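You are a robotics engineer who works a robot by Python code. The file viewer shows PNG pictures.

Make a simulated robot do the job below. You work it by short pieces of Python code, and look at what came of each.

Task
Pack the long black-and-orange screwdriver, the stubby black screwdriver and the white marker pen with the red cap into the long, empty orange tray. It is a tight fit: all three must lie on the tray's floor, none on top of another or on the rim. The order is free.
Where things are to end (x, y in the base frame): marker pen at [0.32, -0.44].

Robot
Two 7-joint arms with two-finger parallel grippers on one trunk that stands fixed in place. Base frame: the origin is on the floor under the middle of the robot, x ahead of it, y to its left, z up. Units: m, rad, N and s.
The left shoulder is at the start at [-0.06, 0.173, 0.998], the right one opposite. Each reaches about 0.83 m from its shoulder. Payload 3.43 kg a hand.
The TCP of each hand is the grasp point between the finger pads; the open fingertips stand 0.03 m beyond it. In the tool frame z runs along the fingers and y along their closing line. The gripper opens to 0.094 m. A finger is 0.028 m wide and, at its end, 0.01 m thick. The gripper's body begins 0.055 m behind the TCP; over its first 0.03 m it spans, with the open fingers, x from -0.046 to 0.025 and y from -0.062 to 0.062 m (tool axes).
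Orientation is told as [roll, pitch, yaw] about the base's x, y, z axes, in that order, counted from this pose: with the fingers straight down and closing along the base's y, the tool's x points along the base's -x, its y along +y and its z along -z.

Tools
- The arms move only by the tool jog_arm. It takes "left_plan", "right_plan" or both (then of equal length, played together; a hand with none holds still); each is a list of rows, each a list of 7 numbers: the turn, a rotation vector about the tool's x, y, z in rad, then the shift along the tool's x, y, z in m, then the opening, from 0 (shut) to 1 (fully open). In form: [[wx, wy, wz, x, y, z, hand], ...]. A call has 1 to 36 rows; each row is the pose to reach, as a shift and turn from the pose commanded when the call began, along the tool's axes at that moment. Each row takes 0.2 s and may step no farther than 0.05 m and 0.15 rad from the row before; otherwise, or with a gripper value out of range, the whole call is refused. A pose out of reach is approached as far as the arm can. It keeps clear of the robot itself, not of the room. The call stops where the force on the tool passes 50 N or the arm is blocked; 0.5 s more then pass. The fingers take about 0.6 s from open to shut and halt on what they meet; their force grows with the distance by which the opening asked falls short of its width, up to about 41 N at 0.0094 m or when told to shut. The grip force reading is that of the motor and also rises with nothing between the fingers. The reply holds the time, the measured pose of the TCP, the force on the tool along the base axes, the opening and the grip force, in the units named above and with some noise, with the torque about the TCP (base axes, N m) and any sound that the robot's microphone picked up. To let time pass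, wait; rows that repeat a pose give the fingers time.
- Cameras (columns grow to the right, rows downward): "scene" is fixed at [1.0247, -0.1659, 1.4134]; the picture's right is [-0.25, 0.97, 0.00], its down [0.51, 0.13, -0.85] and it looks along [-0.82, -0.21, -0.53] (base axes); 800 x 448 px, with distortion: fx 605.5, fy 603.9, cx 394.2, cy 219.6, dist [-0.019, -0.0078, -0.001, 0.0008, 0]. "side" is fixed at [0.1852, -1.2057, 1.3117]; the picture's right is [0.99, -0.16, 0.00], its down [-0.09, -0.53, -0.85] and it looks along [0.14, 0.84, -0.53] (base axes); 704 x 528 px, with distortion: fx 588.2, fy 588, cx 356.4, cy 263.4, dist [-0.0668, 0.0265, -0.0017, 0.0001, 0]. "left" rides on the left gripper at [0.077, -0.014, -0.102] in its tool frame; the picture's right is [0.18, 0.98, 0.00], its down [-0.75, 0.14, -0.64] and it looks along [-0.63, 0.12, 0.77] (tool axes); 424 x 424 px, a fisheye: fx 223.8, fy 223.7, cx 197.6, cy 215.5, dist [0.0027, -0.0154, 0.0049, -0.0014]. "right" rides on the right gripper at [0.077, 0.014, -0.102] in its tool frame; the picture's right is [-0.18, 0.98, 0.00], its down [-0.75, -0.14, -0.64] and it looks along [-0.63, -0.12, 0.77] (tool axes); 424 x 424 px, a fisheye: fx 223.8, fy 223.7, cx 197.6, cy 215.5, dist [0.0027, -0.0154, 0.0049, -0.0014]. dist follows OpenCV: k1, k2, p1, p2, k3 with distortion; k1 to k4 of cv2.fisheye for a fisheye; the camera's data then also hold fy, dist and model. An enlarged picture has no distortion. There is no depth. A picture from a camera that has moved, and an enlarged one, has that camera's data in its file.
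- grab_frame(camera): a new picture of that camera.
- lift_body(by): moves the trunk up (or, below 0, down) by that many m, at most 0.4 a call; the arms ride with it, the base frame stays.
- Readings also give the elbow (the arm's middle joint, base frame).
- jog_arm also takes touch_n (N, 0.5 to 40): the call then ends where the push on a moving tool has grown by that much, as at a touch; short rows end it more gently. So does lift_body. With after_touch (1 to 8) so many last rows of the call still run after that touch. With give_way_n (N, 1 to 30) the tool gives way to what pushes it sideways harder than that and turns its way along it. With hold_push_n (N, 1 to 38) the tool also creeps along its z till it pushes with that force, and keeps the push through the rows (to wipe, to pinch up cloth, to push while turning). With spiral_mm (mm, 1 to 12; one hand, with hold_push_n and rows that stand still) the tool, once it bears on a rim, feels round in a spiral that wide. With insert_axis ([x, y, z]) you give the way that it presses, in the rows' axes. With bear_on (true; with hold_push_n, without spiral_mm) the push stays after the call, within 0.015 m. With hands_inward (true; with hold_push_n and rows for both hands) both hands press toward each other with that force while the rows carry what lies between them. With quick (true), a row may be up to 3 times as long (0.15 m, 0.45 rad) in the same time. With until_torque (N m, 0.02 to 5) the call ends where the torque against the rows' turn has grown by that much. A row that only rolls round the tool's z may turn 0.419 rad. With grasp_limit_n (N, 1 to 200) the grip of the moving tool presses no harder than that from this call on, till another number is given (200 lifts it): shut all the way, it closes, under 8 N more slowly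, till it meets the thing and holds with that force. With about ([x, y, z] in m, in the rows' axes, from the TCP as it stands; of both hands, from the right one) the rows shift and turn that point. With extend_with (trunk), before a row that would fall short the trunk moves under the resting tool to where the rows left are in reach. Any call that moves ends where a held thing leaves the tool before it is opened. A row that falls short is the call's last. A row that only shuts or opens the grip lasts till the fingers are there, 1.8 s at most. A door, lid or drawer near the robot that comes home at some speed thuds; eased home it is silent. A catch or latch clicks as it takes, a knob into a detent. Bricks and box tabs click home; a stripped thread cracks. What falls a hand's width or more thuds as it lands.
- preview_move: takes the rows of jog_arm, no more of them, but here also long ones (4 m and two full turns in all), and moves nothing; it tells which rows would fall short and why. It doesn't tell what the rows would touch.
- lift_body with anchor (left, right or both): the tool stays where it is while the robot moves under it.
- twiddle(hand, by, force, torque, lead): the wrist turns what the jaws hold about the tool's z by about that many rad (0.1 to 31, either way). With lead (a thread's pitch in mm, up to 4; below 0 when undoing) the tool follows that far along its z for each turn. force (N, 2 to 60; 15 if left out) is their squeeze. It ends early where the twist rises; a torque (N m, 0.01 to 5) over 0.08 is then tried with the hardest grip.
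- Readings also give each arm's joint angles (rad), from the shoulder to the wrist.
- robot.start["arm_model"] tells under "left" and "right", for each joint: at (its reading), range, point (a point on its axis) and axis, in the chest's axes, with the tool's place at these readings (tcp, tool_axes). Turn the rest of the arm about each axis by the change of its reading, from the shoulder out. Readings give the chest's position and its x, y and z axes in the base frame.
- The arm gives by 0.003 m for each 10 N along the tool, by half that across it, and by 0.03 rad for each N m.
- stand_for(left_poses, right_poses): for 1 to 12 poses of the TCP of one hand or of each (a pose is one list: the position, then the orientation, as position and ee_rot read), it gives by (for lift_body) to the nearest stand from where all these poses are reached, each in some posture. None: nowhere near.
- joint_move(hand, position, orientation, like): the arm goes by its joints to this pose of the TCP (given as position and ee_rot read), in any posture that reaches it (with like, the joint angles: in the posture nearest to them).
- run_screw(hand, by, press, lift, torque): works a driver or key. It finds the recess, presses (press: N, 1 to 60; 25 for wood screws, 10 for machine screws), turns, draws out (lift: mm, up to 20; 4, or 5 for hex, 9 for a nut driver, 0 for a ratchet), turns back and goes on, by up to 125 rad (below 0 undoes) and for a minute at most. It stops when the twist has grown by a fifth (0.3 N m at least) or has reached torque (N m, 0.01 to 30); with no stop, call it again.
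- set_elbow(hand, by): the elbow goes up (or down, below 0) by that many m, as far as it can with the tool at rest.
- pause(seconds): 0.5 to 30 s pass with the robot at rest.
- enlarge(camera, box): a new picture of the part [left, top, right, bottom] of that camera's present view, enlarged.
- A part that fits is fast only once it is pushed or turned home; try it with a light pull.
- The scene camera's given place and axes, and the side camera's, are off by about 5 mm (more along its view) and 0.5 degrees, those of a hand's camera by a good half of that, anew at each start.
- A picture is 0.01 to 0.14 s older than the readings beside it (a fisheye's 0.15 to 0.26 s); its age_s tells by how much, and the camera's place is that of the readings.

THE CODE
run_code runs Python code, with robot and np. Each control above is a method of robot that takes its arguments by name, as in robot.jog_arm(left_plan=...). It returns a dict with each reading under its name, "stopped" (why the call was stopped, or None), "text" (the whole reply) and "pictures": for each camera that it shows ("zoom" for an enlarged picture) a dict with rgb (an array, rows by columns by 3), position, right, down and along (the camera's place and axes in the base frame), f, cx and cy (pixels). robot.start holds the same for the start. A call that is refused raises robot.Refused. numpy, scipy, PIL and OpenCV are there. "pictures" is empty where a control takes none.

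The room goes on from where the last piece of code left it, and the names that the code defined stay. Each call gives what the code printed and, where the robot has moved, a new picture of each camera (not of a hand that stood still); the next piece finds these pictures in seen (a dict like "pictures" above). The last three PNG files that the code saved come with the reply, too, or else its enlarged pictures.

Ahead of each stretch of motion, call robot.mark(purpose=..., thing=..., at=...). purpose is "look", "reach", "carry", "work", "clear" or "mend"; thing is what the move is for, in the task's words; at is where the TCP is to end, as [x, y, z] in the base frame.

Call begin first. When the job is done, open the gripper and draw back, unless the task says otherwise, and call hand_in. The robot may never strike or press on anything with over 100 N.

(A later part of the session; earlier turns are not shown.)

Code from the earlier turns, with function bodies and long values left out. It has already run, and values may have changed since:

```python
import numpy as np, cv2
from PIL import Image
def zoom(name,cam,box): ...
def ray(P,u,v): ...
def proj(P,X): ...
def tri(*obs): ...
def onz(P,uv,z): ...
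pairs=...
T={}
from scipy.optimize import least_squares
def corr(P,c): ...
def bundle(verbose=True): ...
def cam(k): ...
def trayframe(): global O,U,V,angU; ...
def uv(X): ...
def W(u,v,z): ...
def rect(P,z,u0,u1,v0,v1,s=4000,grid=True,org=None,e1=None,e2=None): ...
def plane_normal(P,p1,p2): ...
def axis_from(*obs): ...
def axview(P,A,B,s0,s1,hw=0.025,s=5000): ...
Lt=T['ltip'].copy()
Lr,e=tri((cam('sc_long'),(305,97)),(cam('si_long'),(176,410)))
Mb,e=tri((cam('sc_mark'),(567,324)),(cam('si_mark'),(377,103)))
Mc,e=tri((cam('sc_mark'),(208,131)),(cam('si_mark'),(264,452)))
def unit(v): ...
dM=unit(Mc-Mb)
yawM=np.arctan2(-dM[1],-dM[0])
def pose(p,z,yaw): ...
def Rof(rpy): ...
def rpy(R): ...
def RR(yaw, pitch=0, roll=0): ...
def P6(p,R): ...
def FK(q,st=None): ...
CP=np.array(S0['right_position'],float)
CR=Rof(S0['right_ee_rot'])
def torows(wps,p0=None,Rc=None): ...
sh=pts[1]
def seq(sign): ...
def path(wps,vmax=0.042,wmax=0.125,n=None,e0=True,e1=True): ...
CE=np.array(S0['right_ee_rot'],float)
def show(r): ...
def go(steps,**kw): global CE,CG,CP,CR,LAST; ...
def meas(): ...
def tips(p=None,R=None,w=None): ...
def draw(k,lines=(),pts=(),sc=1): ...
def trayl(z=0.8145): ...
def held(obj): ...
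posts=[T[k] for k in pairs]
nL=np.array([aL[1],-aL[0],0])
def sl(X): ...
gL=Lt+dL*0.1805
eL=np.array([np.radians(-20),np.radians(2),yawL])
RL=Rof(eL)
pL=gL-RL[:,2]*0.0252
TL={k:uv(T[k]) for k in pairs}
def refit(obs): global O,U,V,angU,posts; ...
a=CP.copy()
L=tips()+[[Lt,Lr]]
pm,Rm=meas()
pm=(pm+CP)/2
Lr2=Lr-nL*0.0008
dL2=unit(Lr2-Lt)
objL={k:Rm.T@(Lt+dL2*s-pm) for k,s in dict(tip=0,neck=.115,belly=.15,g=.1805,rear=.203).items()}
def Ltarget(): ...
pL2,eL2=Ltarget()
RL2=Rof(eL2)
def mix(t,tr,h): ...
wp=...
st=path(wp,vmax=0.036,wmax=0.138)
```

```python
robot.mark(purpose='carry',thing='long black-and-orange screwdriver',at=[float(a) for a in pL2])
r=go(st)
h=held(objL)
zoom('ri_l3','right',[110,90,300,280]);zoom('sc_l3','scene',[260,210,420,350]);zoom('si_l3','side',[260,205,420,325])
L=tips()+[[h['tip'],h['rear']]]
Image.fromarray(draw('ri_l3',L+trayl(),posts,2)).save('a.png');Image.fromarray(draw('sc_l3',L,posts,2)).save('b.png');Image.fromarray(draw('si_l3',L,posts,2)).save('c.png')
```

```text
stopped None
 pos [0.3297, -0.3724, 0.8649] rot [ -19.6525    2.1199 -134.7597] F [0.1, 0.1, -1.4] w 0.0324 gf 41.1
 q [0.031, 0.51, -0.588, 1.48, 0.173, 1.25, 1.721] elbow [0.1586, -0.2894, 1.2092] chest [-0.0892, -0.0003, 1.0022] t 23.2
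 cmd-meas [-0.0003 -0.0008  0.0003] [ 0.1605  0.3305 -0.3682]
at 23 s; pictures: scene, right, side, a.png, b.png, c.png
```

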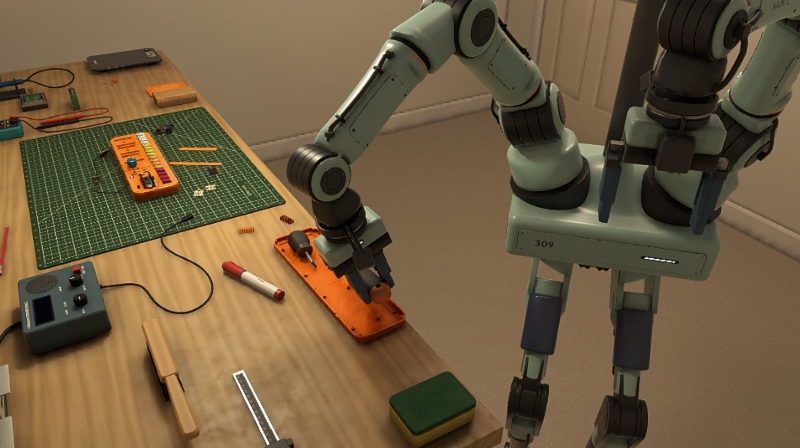

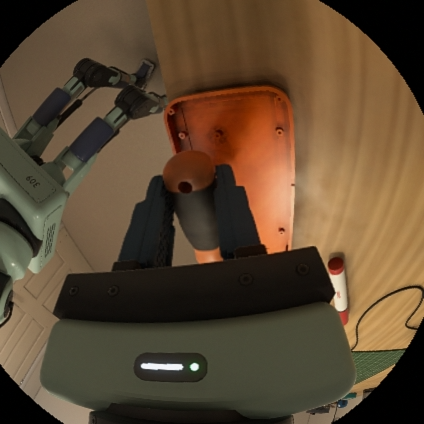

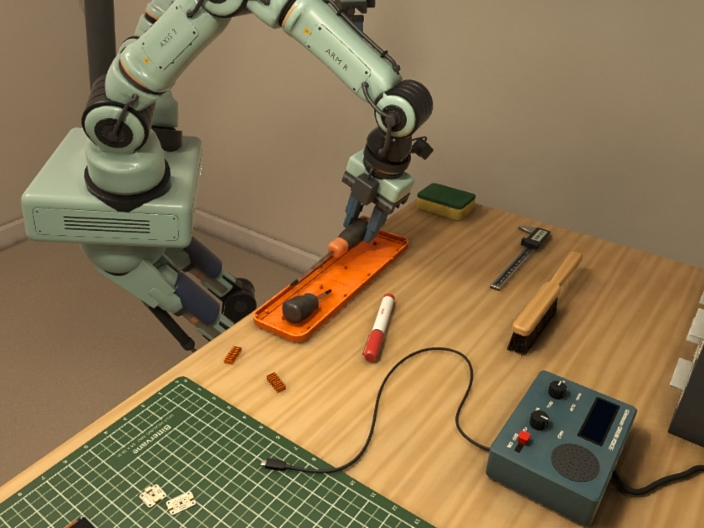

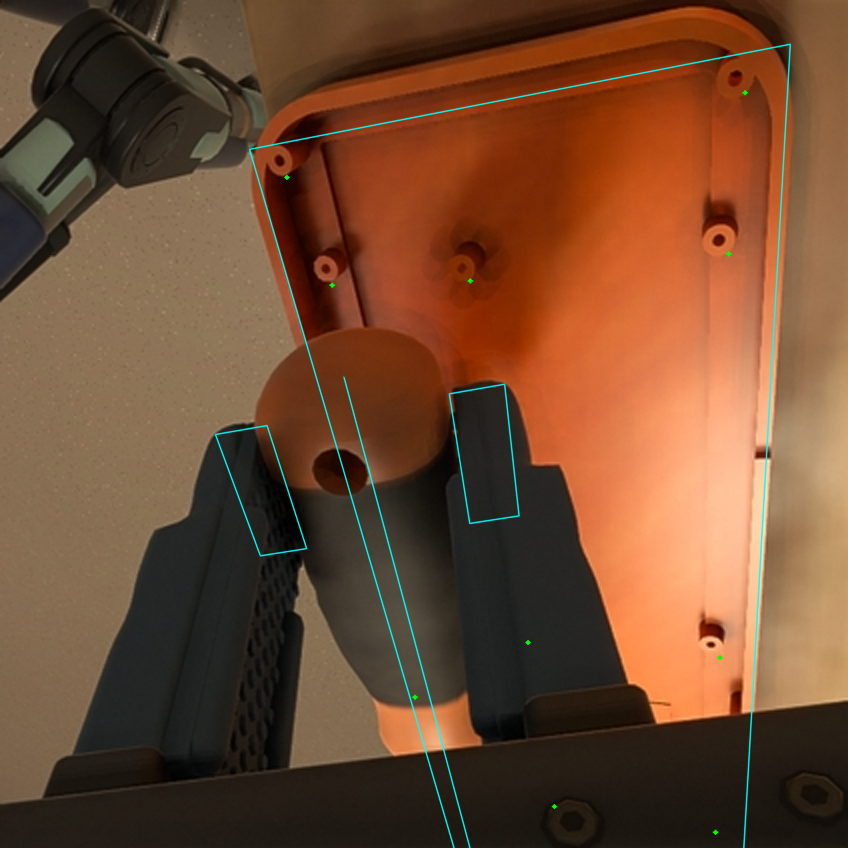

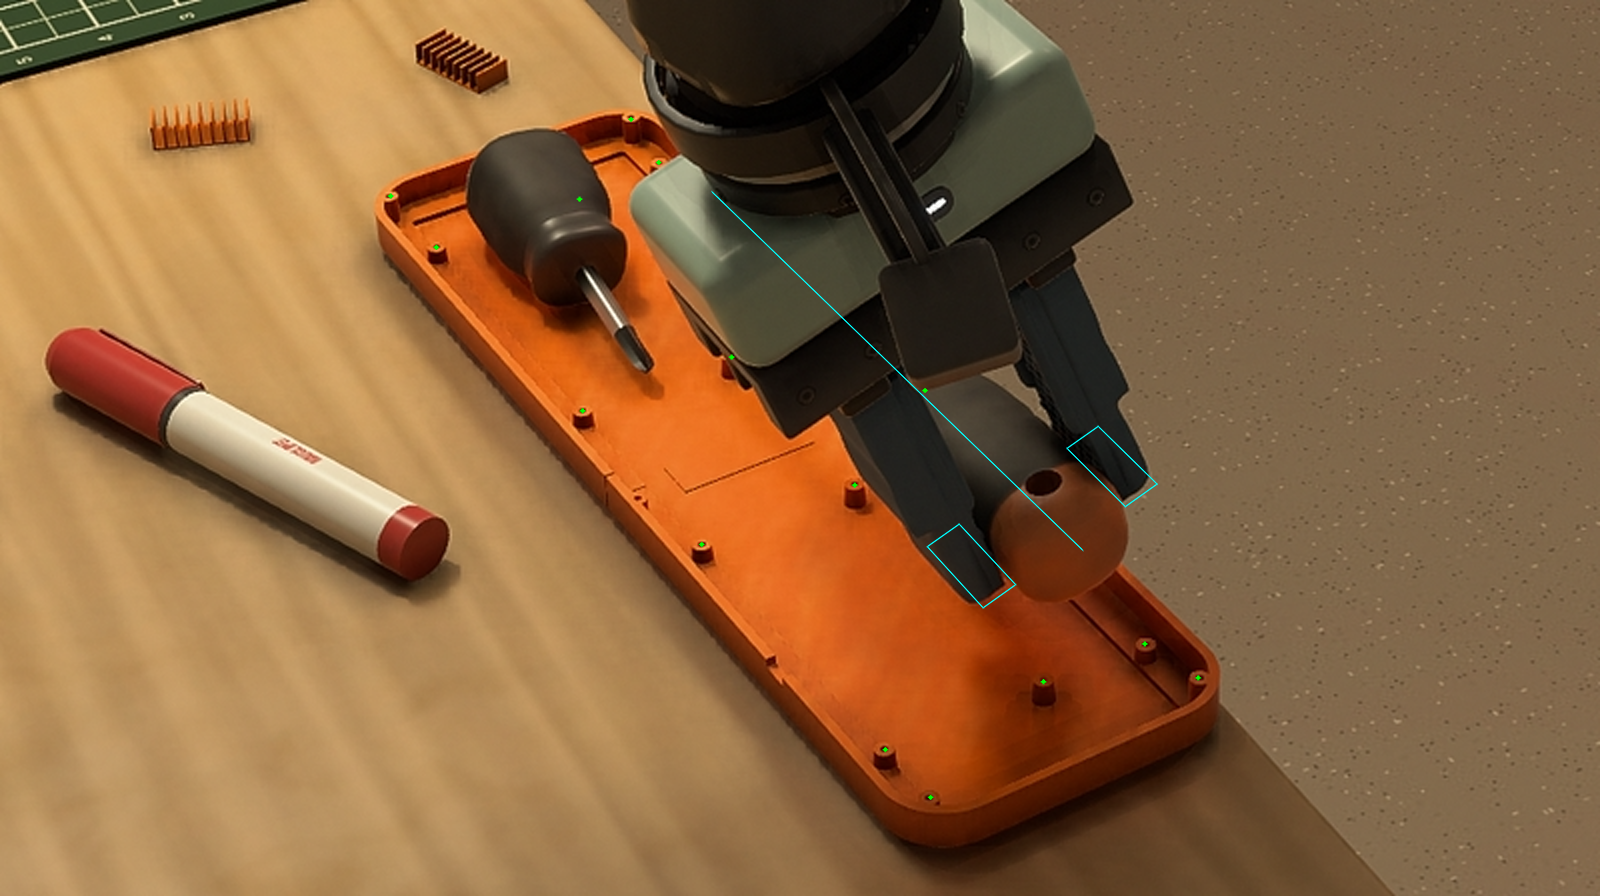

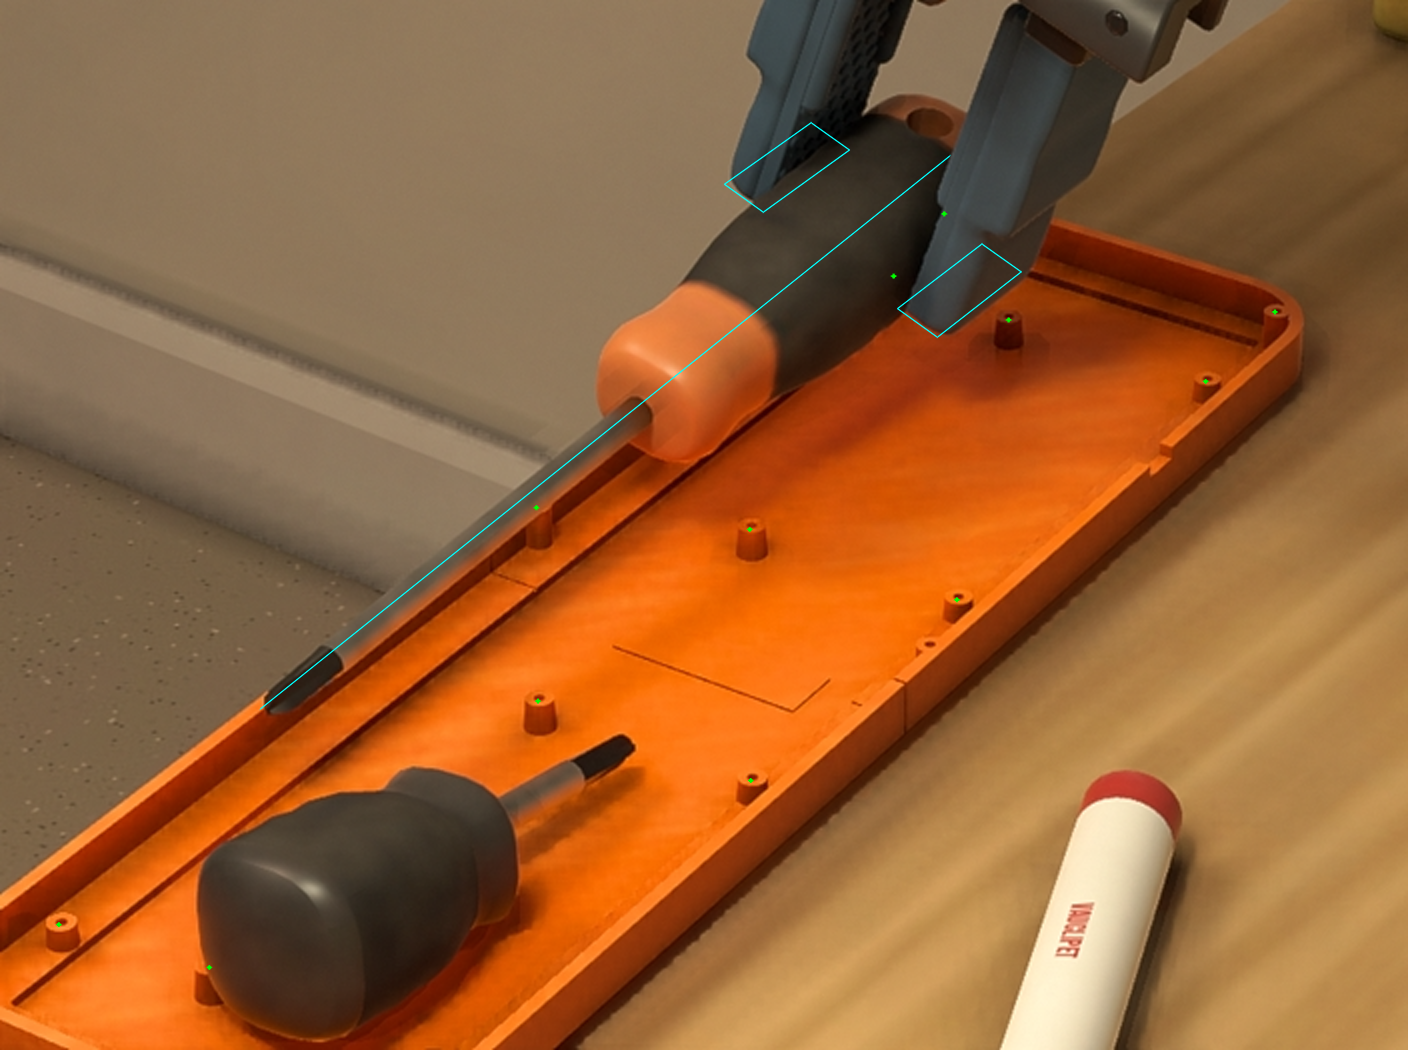

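```python
print({k:uv(v) for k,v in h.items()})
f2=lambda p:(np.array(p)+.5)/2-.5
print('stubby tip',uv(tri((cam('sc_l3'),f2((650,370))),(cam('si_l3'),f2((633,742))))[0]))
print('hole',uv(tri((cam('sc_l3'),f2((1043,483))),(cam('si_l3'),f2((930,123))))[0]))
tgt=pL2+[0,0,-0.0025]
a=CP.copy()
st=[(a+(tgt-a)*t,eL2,0) for t in [.2,.4,.56,.68,.78,.86,.92,.96,1]]
r=go(st,touch_n=3)
print('expected z',pL2[2]);h=held(objL);print({k:uv(v) for k,v in h.items()})
zoom('ri_l4','right',[110,90,300,280]);zoom('sc_l4','scene',[260,210,420,350]);zoom('si_l4','side',[270,215,420,325])
L=[[h['tip'],h['rear']]]
Image.fromarray(draw('ri_l4',[],[],2)).save('a.png');Image.fromarray(draw('sc_l4',L,posts,2)).save('b.png');Image.fromarray(draw('si_l4',L,posts,2)).save('c.png')
```

```text
{'tip': array([-0.0808, -0.0298,  0.8278]), 'neck': array([ 0.0338, -0.0247,  0.8362]), 'belly': array([ 0.0687, -0.0232,  0.8388]), 'g': array([ 0.099 , -0.0219,  0.841 ]), 'rear': array([ 0.1215, -0.0209,  0.8427])}
stubby tip [-0.0362  0.0137  0.8116]
hole [ 0.1092 -0.0178  0.8559]
stopped stopped in row 8 (right hand): the force on the tool changed by as much as was asked; the commanded pose now lies on the row's line, as far along as the tool got
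 pos [0.3297, -0.3715, 0.8452] rot [ -19.767     1.8335 -134.7597] F [0.5, -0.3, -0.5] w 0.0324 gf 41.2
 q [0.047, 0.543, -0.581, 1.492, 0.187, 1.208, 1.707] elbow [0.16, -0.2894, 1.203] chest [-0.0892, -0.0003, 1.0022] t 25.4
 cmd-meas [0. 0. 0.] [0. 0. 0.]
expected z 0.8451630463321722
{'tip': array([-0.0803, -0.0304,  0.809 ]), 'neck': array([ 0.0343, -0.0254,  0.8169]), 'belly': array([ 0.0692, -0.0239,  0.8193]), 'g': array([ 0.0996, -0.0225,  0.8214]), 'rear': array([ 0.122 , -0.0216,  0.8229])}
at 25 s; pictures: scene, right, side, a.png, b.png, c.png
```

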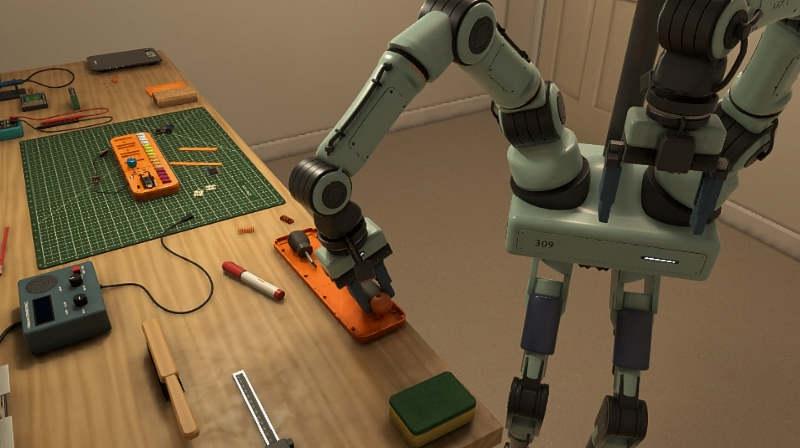

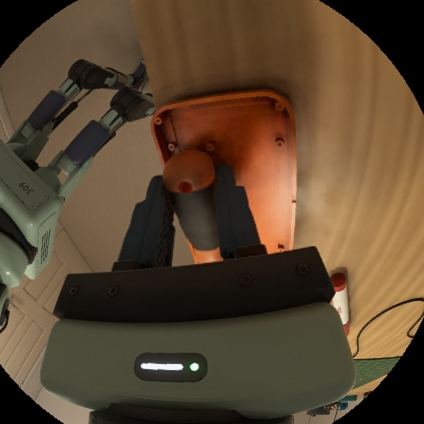

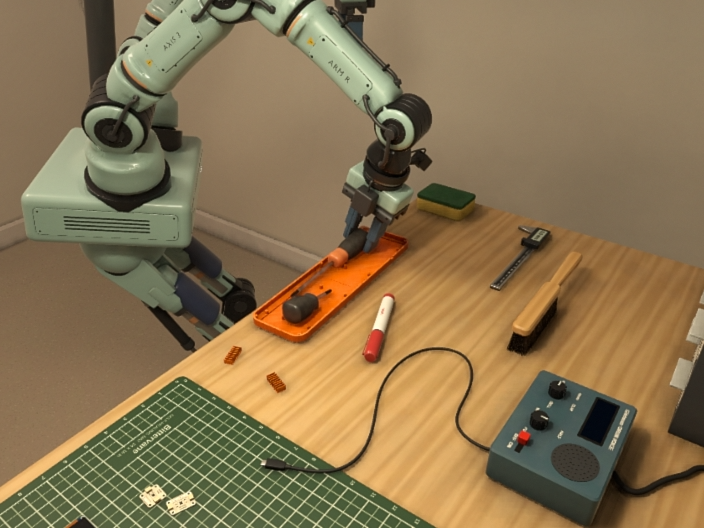

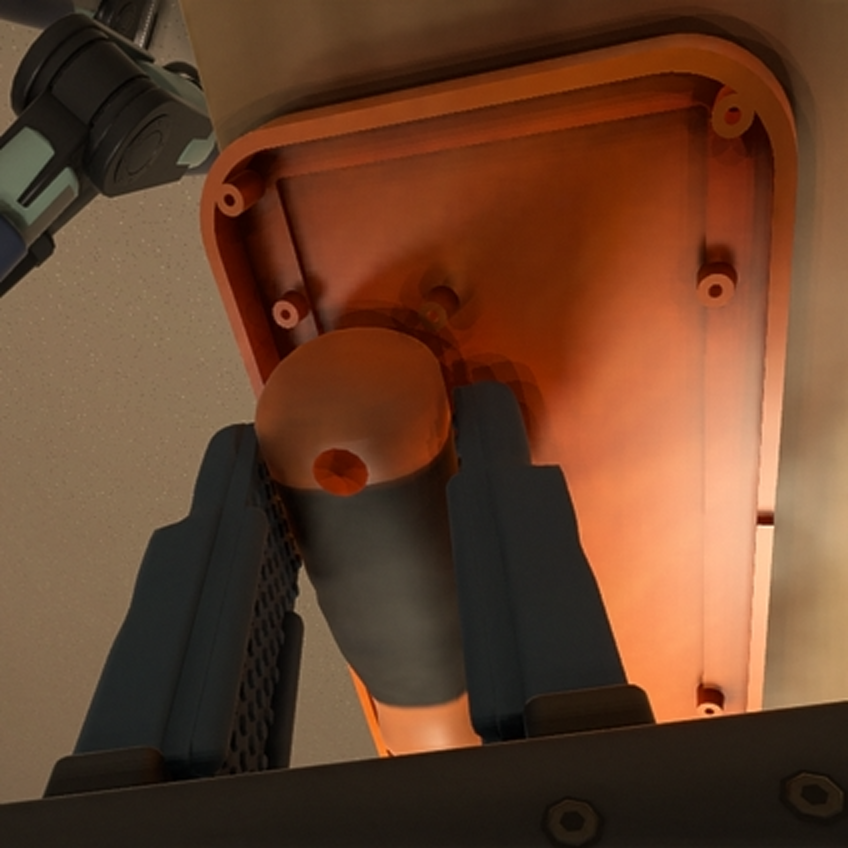

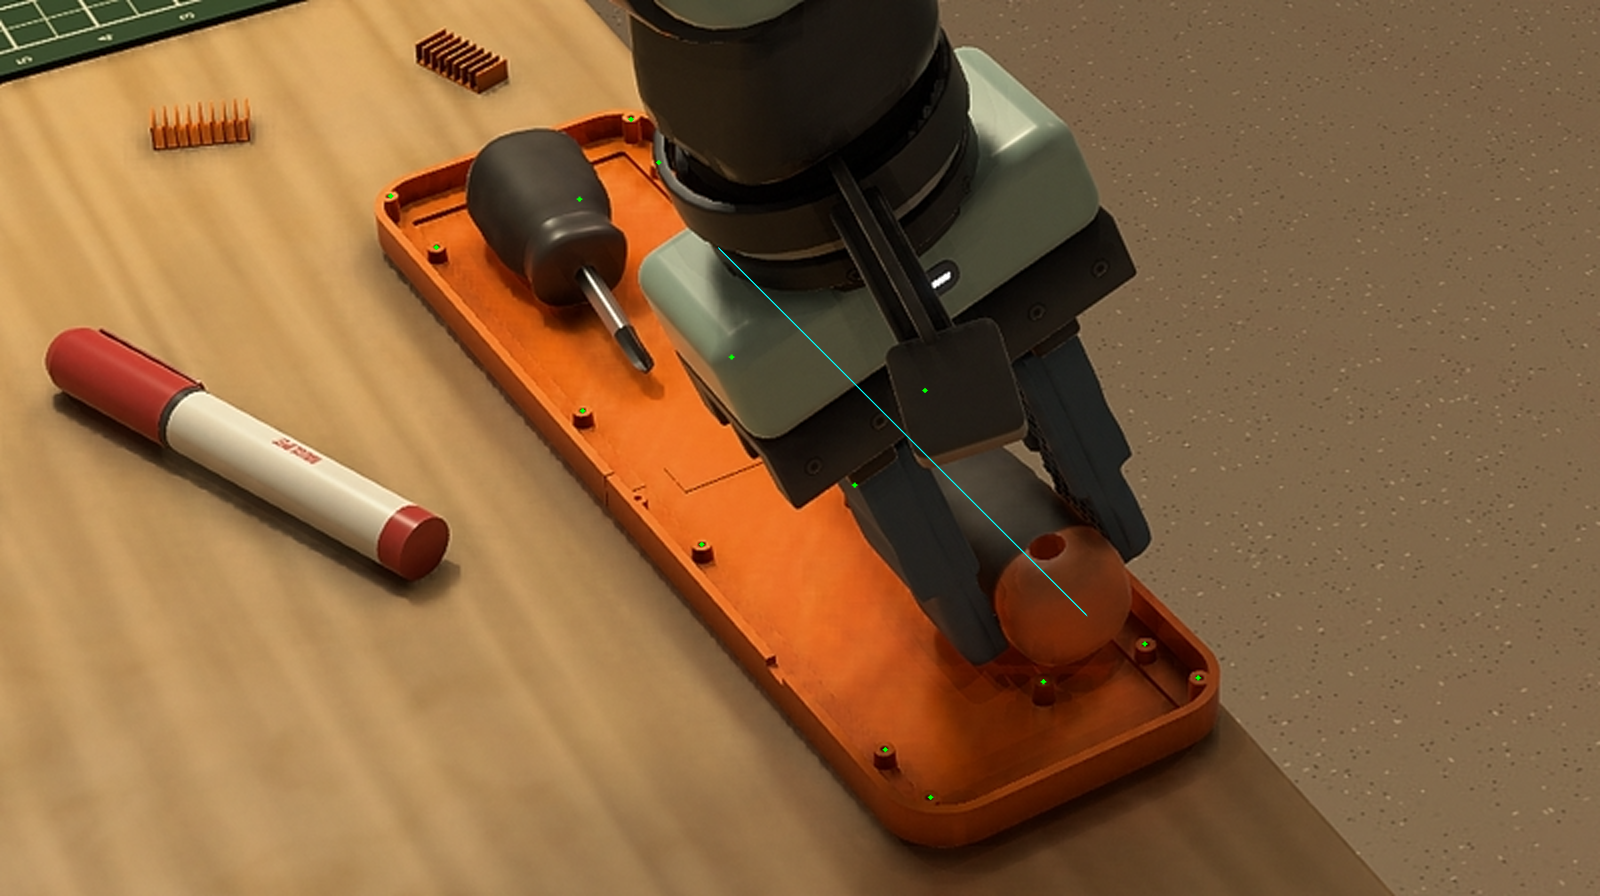

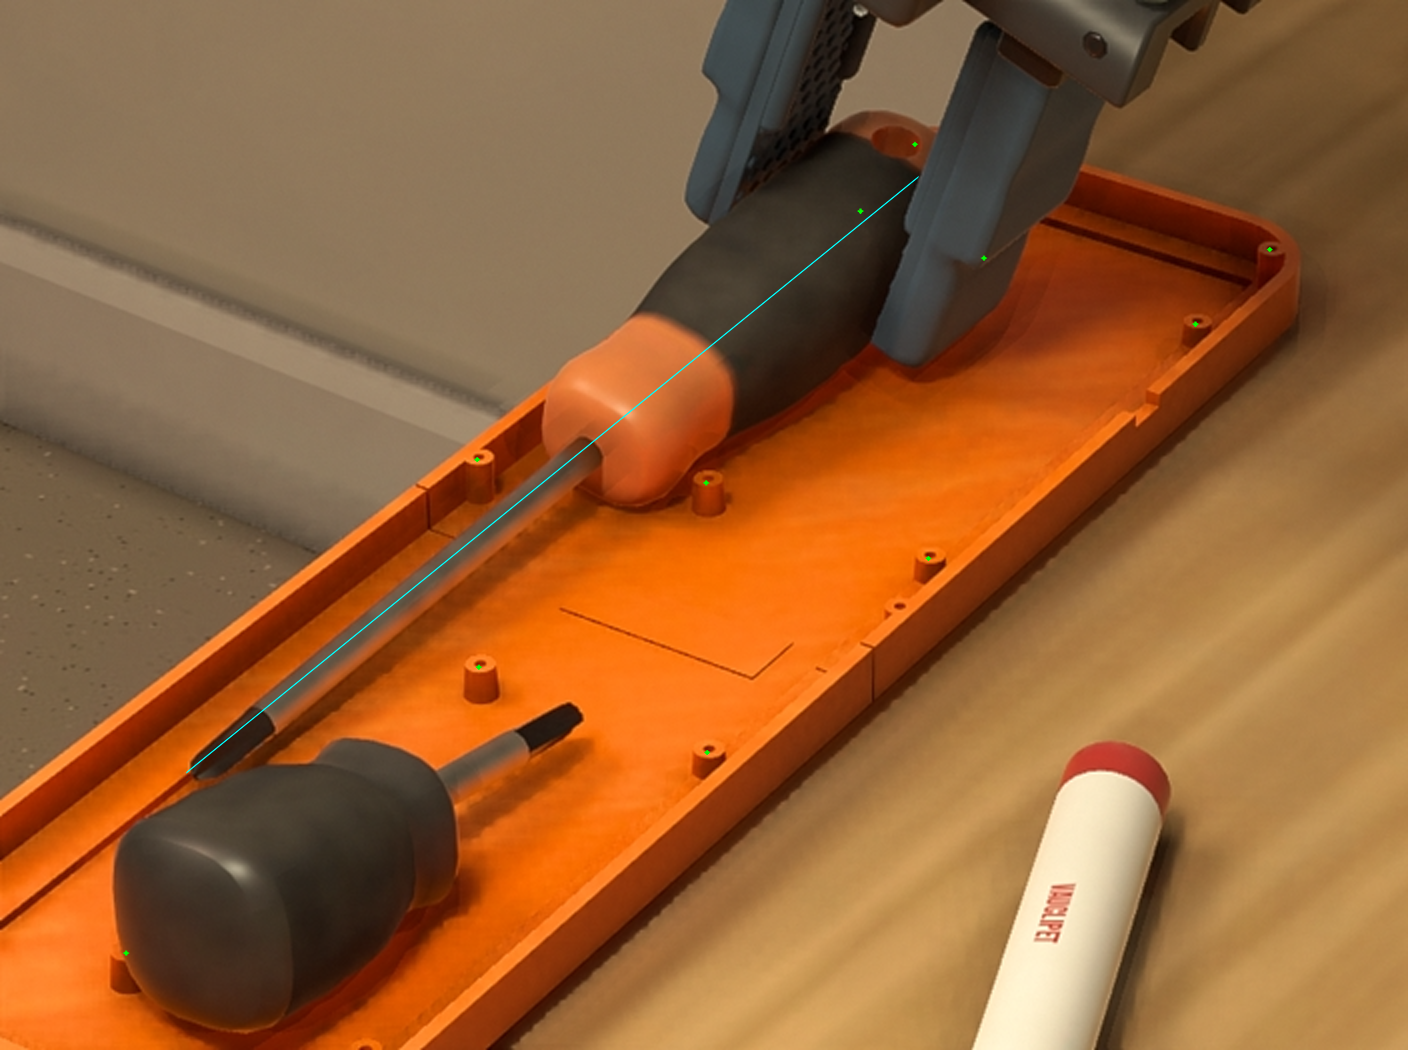

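```python
p0=CP.copy();e0=CE.copy();zt=CR[:,2].copy()
up=p0-zt*0.04
robot.mark(purpose='clear',thing='long black-and-orange screwdriver',at=[float(a) for a in up])
st=[(p0-zt*d,e0,0.425) for d in [0,.002,.01,.024,.04]]
r=go(st)
gM=Mb+dM*0.056
eM=np.array([0,0,yawM-np.pi]);RM=Rof(eM)
pM=gM+[0,0,0.0258]
pre=pM+[0,0,0.04]
robot.mark(purpose='reach',thing='white marker pen with the red cap',at=[float(a) for a in pM])
st=path([((CP+pre)/2+[0,0,0.022],(CE+eM)/2,0.425),(pre,eM,0.425)],vmax=0.04)
st=[(p,e,0.425) for p,e,g in st]
print(len(st),robot.preview_move(right_plan=torows([(p,Rof(e),g) for p,e,g in st]+[(pM,RM,.425)]))['text'])
r=go(st)
zoom('ri_m1','right',[110,70,290,270]);zoom('sc_m1','scene',[200,200,420,350]);zoom('si_m1','side',[245,220,425,370])
L=tips()+[[Mb,Mc]]
Image.fromarray(draw('ri_m1',L,[gM],2)).save('a.png');Image.fromarray(draw('sc_m1',L,posts,2)).save('b.png');Image.fromarray(draw('si_m1',L,posts,2)).save('c.png')
```

```text
stopped None
 pos [0.3388, -0.3835, 0.8827] rot [ -19.7097    1.9481 -134.6451] F [0.3, 0.7, 0.3] w 0.0402 gf 0.0
 q [0.044, 0.517, -0.592, 1.393, 0.171, 1.33, 1.723] elbow [0.1592, -0.294, 1.2089] chest [-0.0892, -0.0003, 1.0022] t 26.9
 cmd-meas [-0.0003  0.0016  0.0001] [-0.0412  0.1213 -0.1127]
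8 every row is in reach
stopped None
 pos [0.3203, -0.5719, 0.8739] rot [  -0.1719    0.2865 -112.7581] F [-0.4, 0.6, 0.3] w 0.0402 gf 0.1
 q [0.422, 0.564, -0.539, 1.161, 0.182, 1.124, 1.052] elbow [0.1433, -0.3552, 1.1765] chest [-0.0893, -0.0004, 1.0022] t 28.9
 cmd-meas [-0.0001  0.0009  0.0006] [-0.3305 -0.0486  0.3041]
at 29 s; pictures: scene, right, side, a.png, b.png, c.png
```

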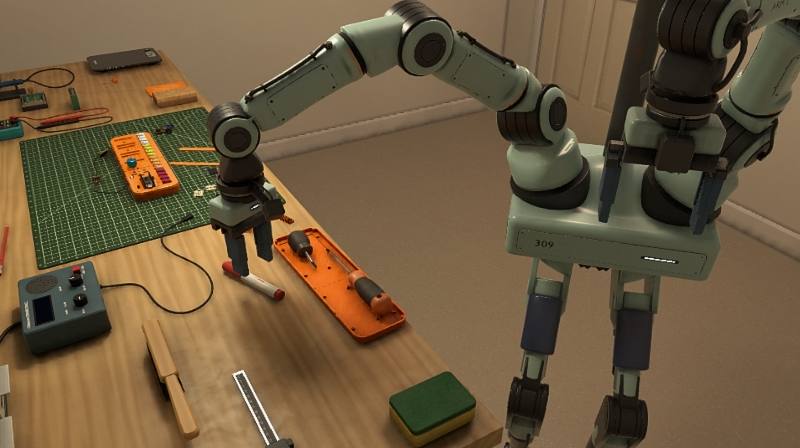

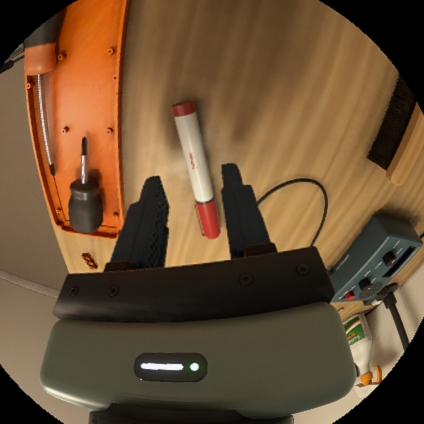

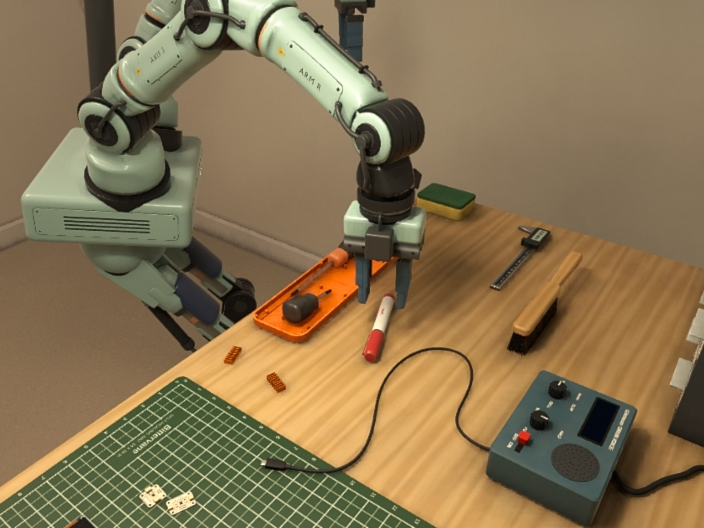

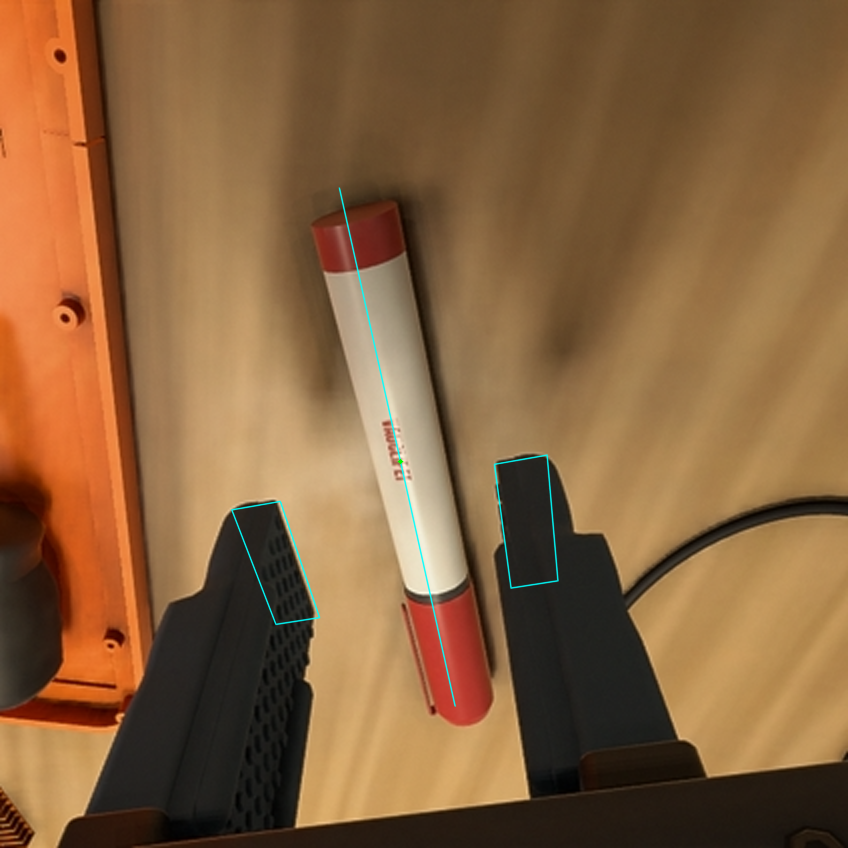

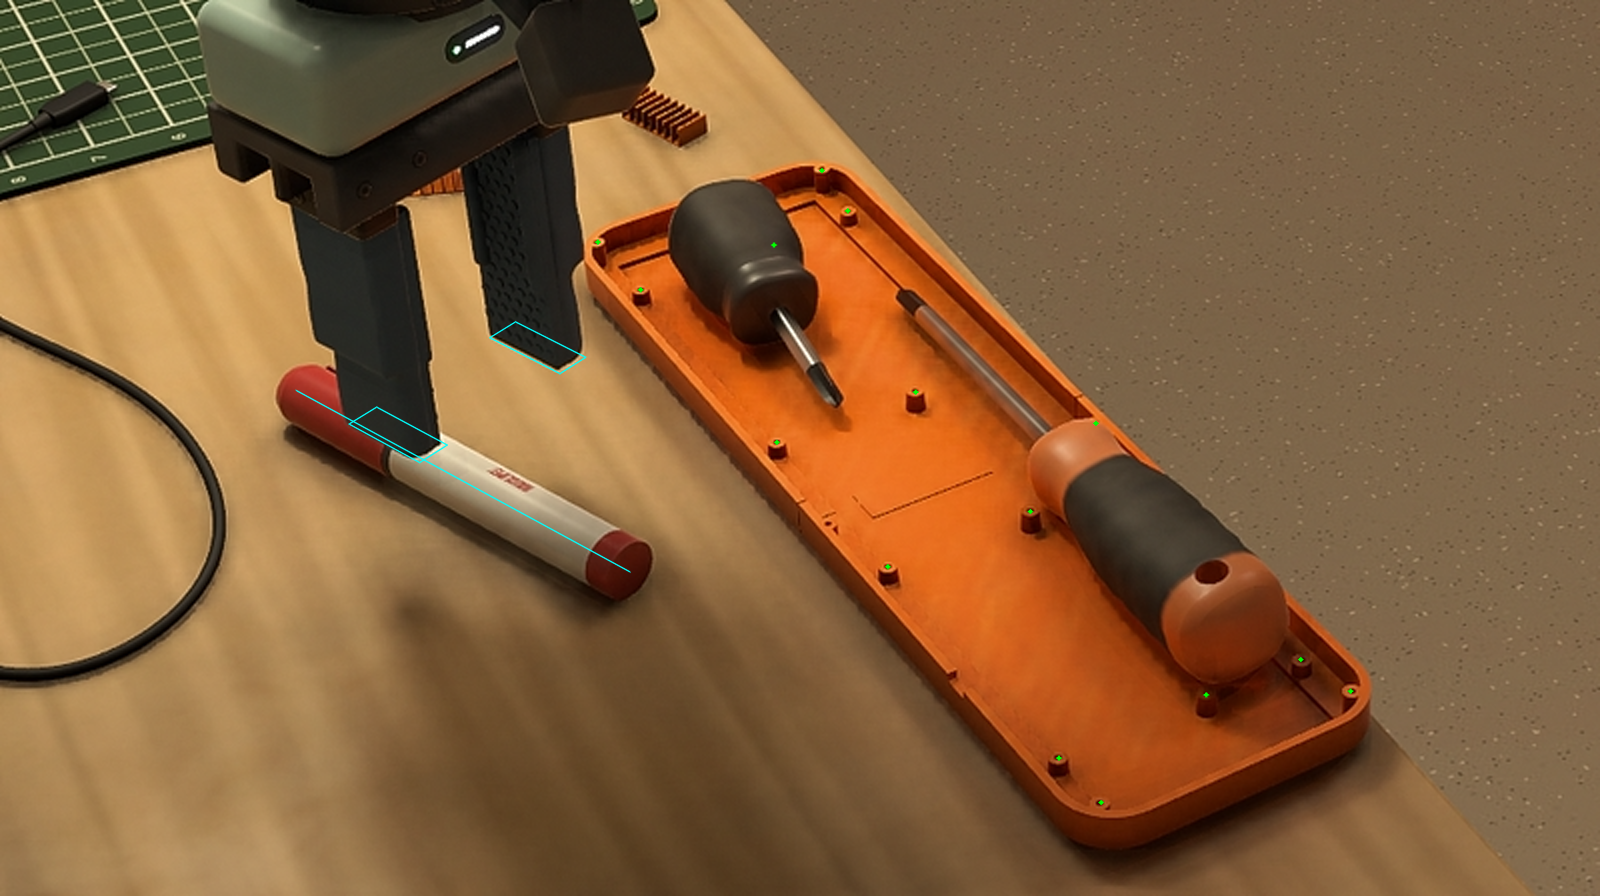

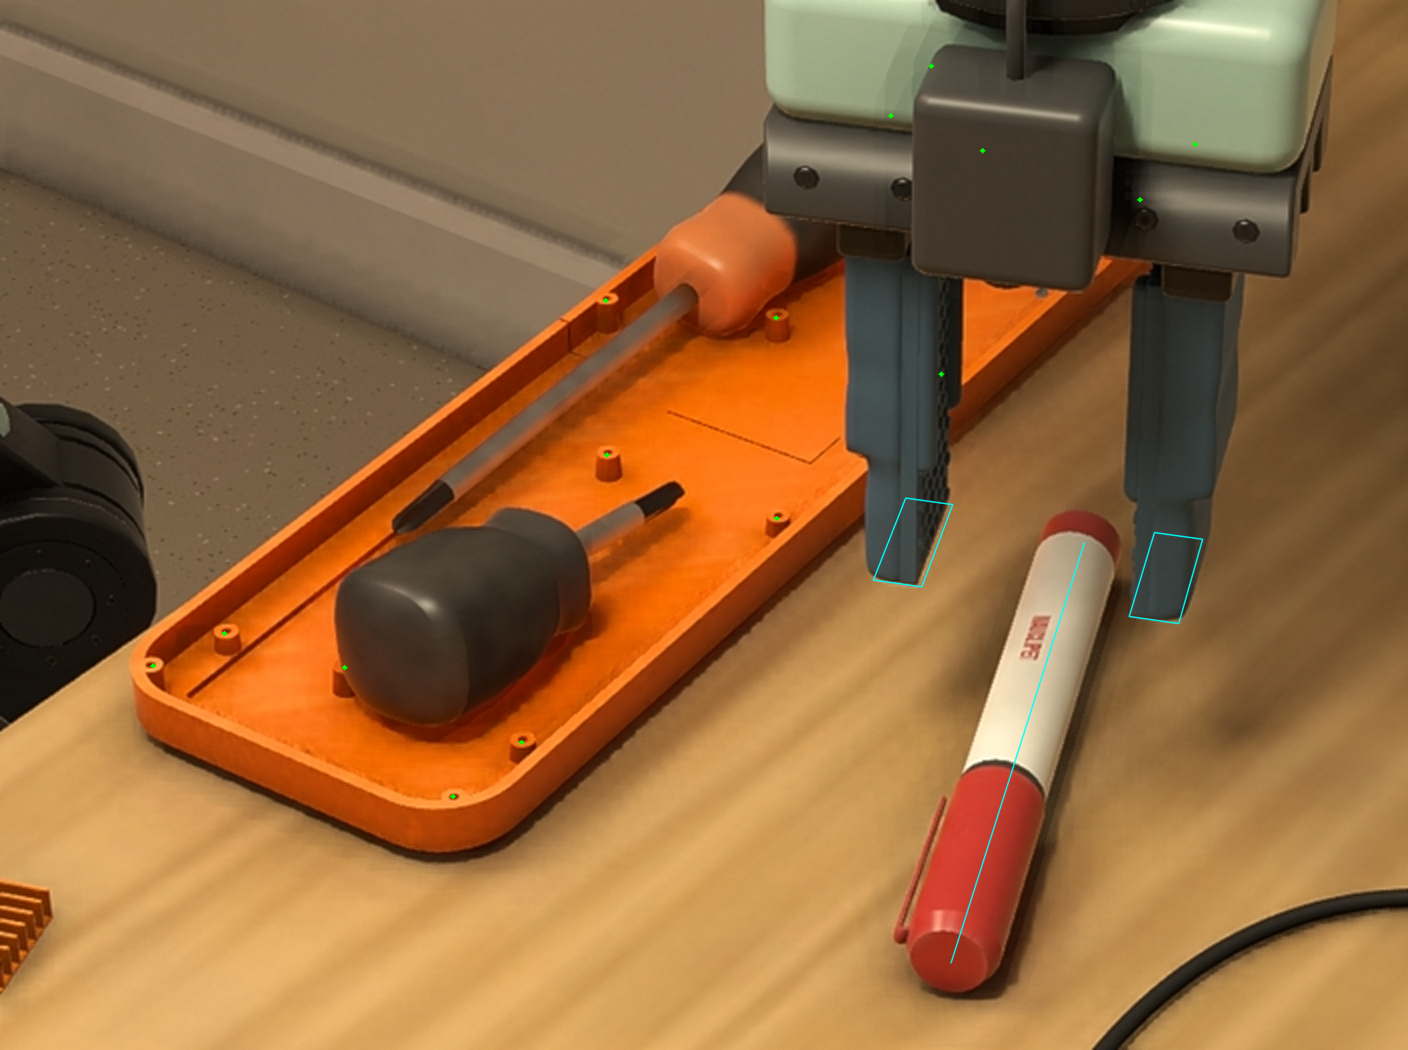

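```python
a=CP.copy()
st=[(a+(pM-a)*t,eM,0.425) for t in [.14,.42,.7,.9,1]]+[(pM,eM,0.425),(pM,eM,0.12)]
r=go(st)
zoom('sc_m2','scene',[200,230,310,320]);zoom('si_m2','side',[330,270,440,370])
print('held?',r['right_gripper_width'],r['right_grasp_force'])
if 0.013<r['right_gripper_width']<0.019 and r['right_grasp_force']>10:
    pm,Rm=meas();pm=(pm+CP)/2
    objM={k:Rm.T@(Mb+dM*s-pm) for k,s in dict(bot=0,g=.056,mid=.068,cap=.136).items()}
    for k in objM: objM[k][1]=0
    eM2=np.array([0,0,angU-np.pi]);RM2=Rof(eM2)
    pM2=W(0.0545,0.018,gM[2]+0.0036)-RM2@objM['g']
    print({k:uv(pM2+RM2@v) for k,v in objM.items()},pM2+RM2@objM['mid'])
    robot.mark(purpose='carry',thing='white marker pen with the red cap',at=[float(a) for a in pM2])
    st=path([(pM+[0,0.004,0.028],eM,.12),((pM+pM2)/2+[0,0,0.048],(eM+eM2)/2,.12),(pM2+[0,0,0.024],eM2,.12)],vmax=0.032)
    st=[(p,e,0.12) for p,e,g in st]
    r=go(st)
    h=held(objM);print({k:uv(v) for k,v in h.items()})
    zoom('ri_m3','right',[110,90,300,280]);zoom('sc_m3','scene',[260,210,420,350]);zoom('si_m3','side',[270,215,420,325])
    L=tips()+[[h['bot'],h['cap']]]
    Image.fromarray(draw('ri_m3',L+trayl(),posts,2)).save('a.png');Image.fromarray(draw('sc_m3',L,posts,2)).save('b.png');Image.fromarray(draw('si_m3',L,posts,2)).save('c.png')
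```

```text
stopped None
 pos [0.3204, -0.5729, 0.8333] rot [  -0.1719    0.2865 -112.8154] F [-0.1, -1.5, -0.6] w 0.0155 gf 19.6
 q [0.449, 0.62, -0.522, 1.194, 0.206, 1.037, 1.037] elbow [0.1527, -0.358, 1.1624] chest [-0.0892, -0.0003, 1.0022] t 30.9
 cmd-meas [-0.0002  0.0019  0.0012] [-0.3306 -0.0484  0.3614]
held? 0.0155 19.6
{'bot': array([0.1105, 0.018 , 0.8119]), 'g': array([0.0545, 0.018 , 0.8123]), 'mid': array([0.0425, 0.018 , 0.8124]), 'cap': array([-0.0255,  0.018 ,  0.8128])} [ 0.3167 -0.4343  0.8124]
stopped None
 pos [0.3231, -0.427, 0.8626] rot [  -0.0573    0.0573 -132.0668] F [-0.2, 0.2, -0.4] w 0.0155 gf 18.7
 q [-0.03, 0.374, -0.667, 1.689, 0.03, 0.836, 1.696] elbow [0.1227, -0.2905, 1.2423] chest [-0.0892, -0.0003, 1.0022] t 33.2
 cmd-meas [ 0.0011  0.0011 -0.0011] [-0.0809 -0.0042  0.0144]
{'bot': array([0.1089, 0.0179, 0.8371]), 'g': array([0.0529, 0.0179, 0.8374]), 'mid': array([0.0409, 0.0179, 0.8375]), 'cap': array([-0.0271,  0.0179,  0.8378])}
at 33 s; pictures: scene, right, side, a.png, b.png, c.png
```

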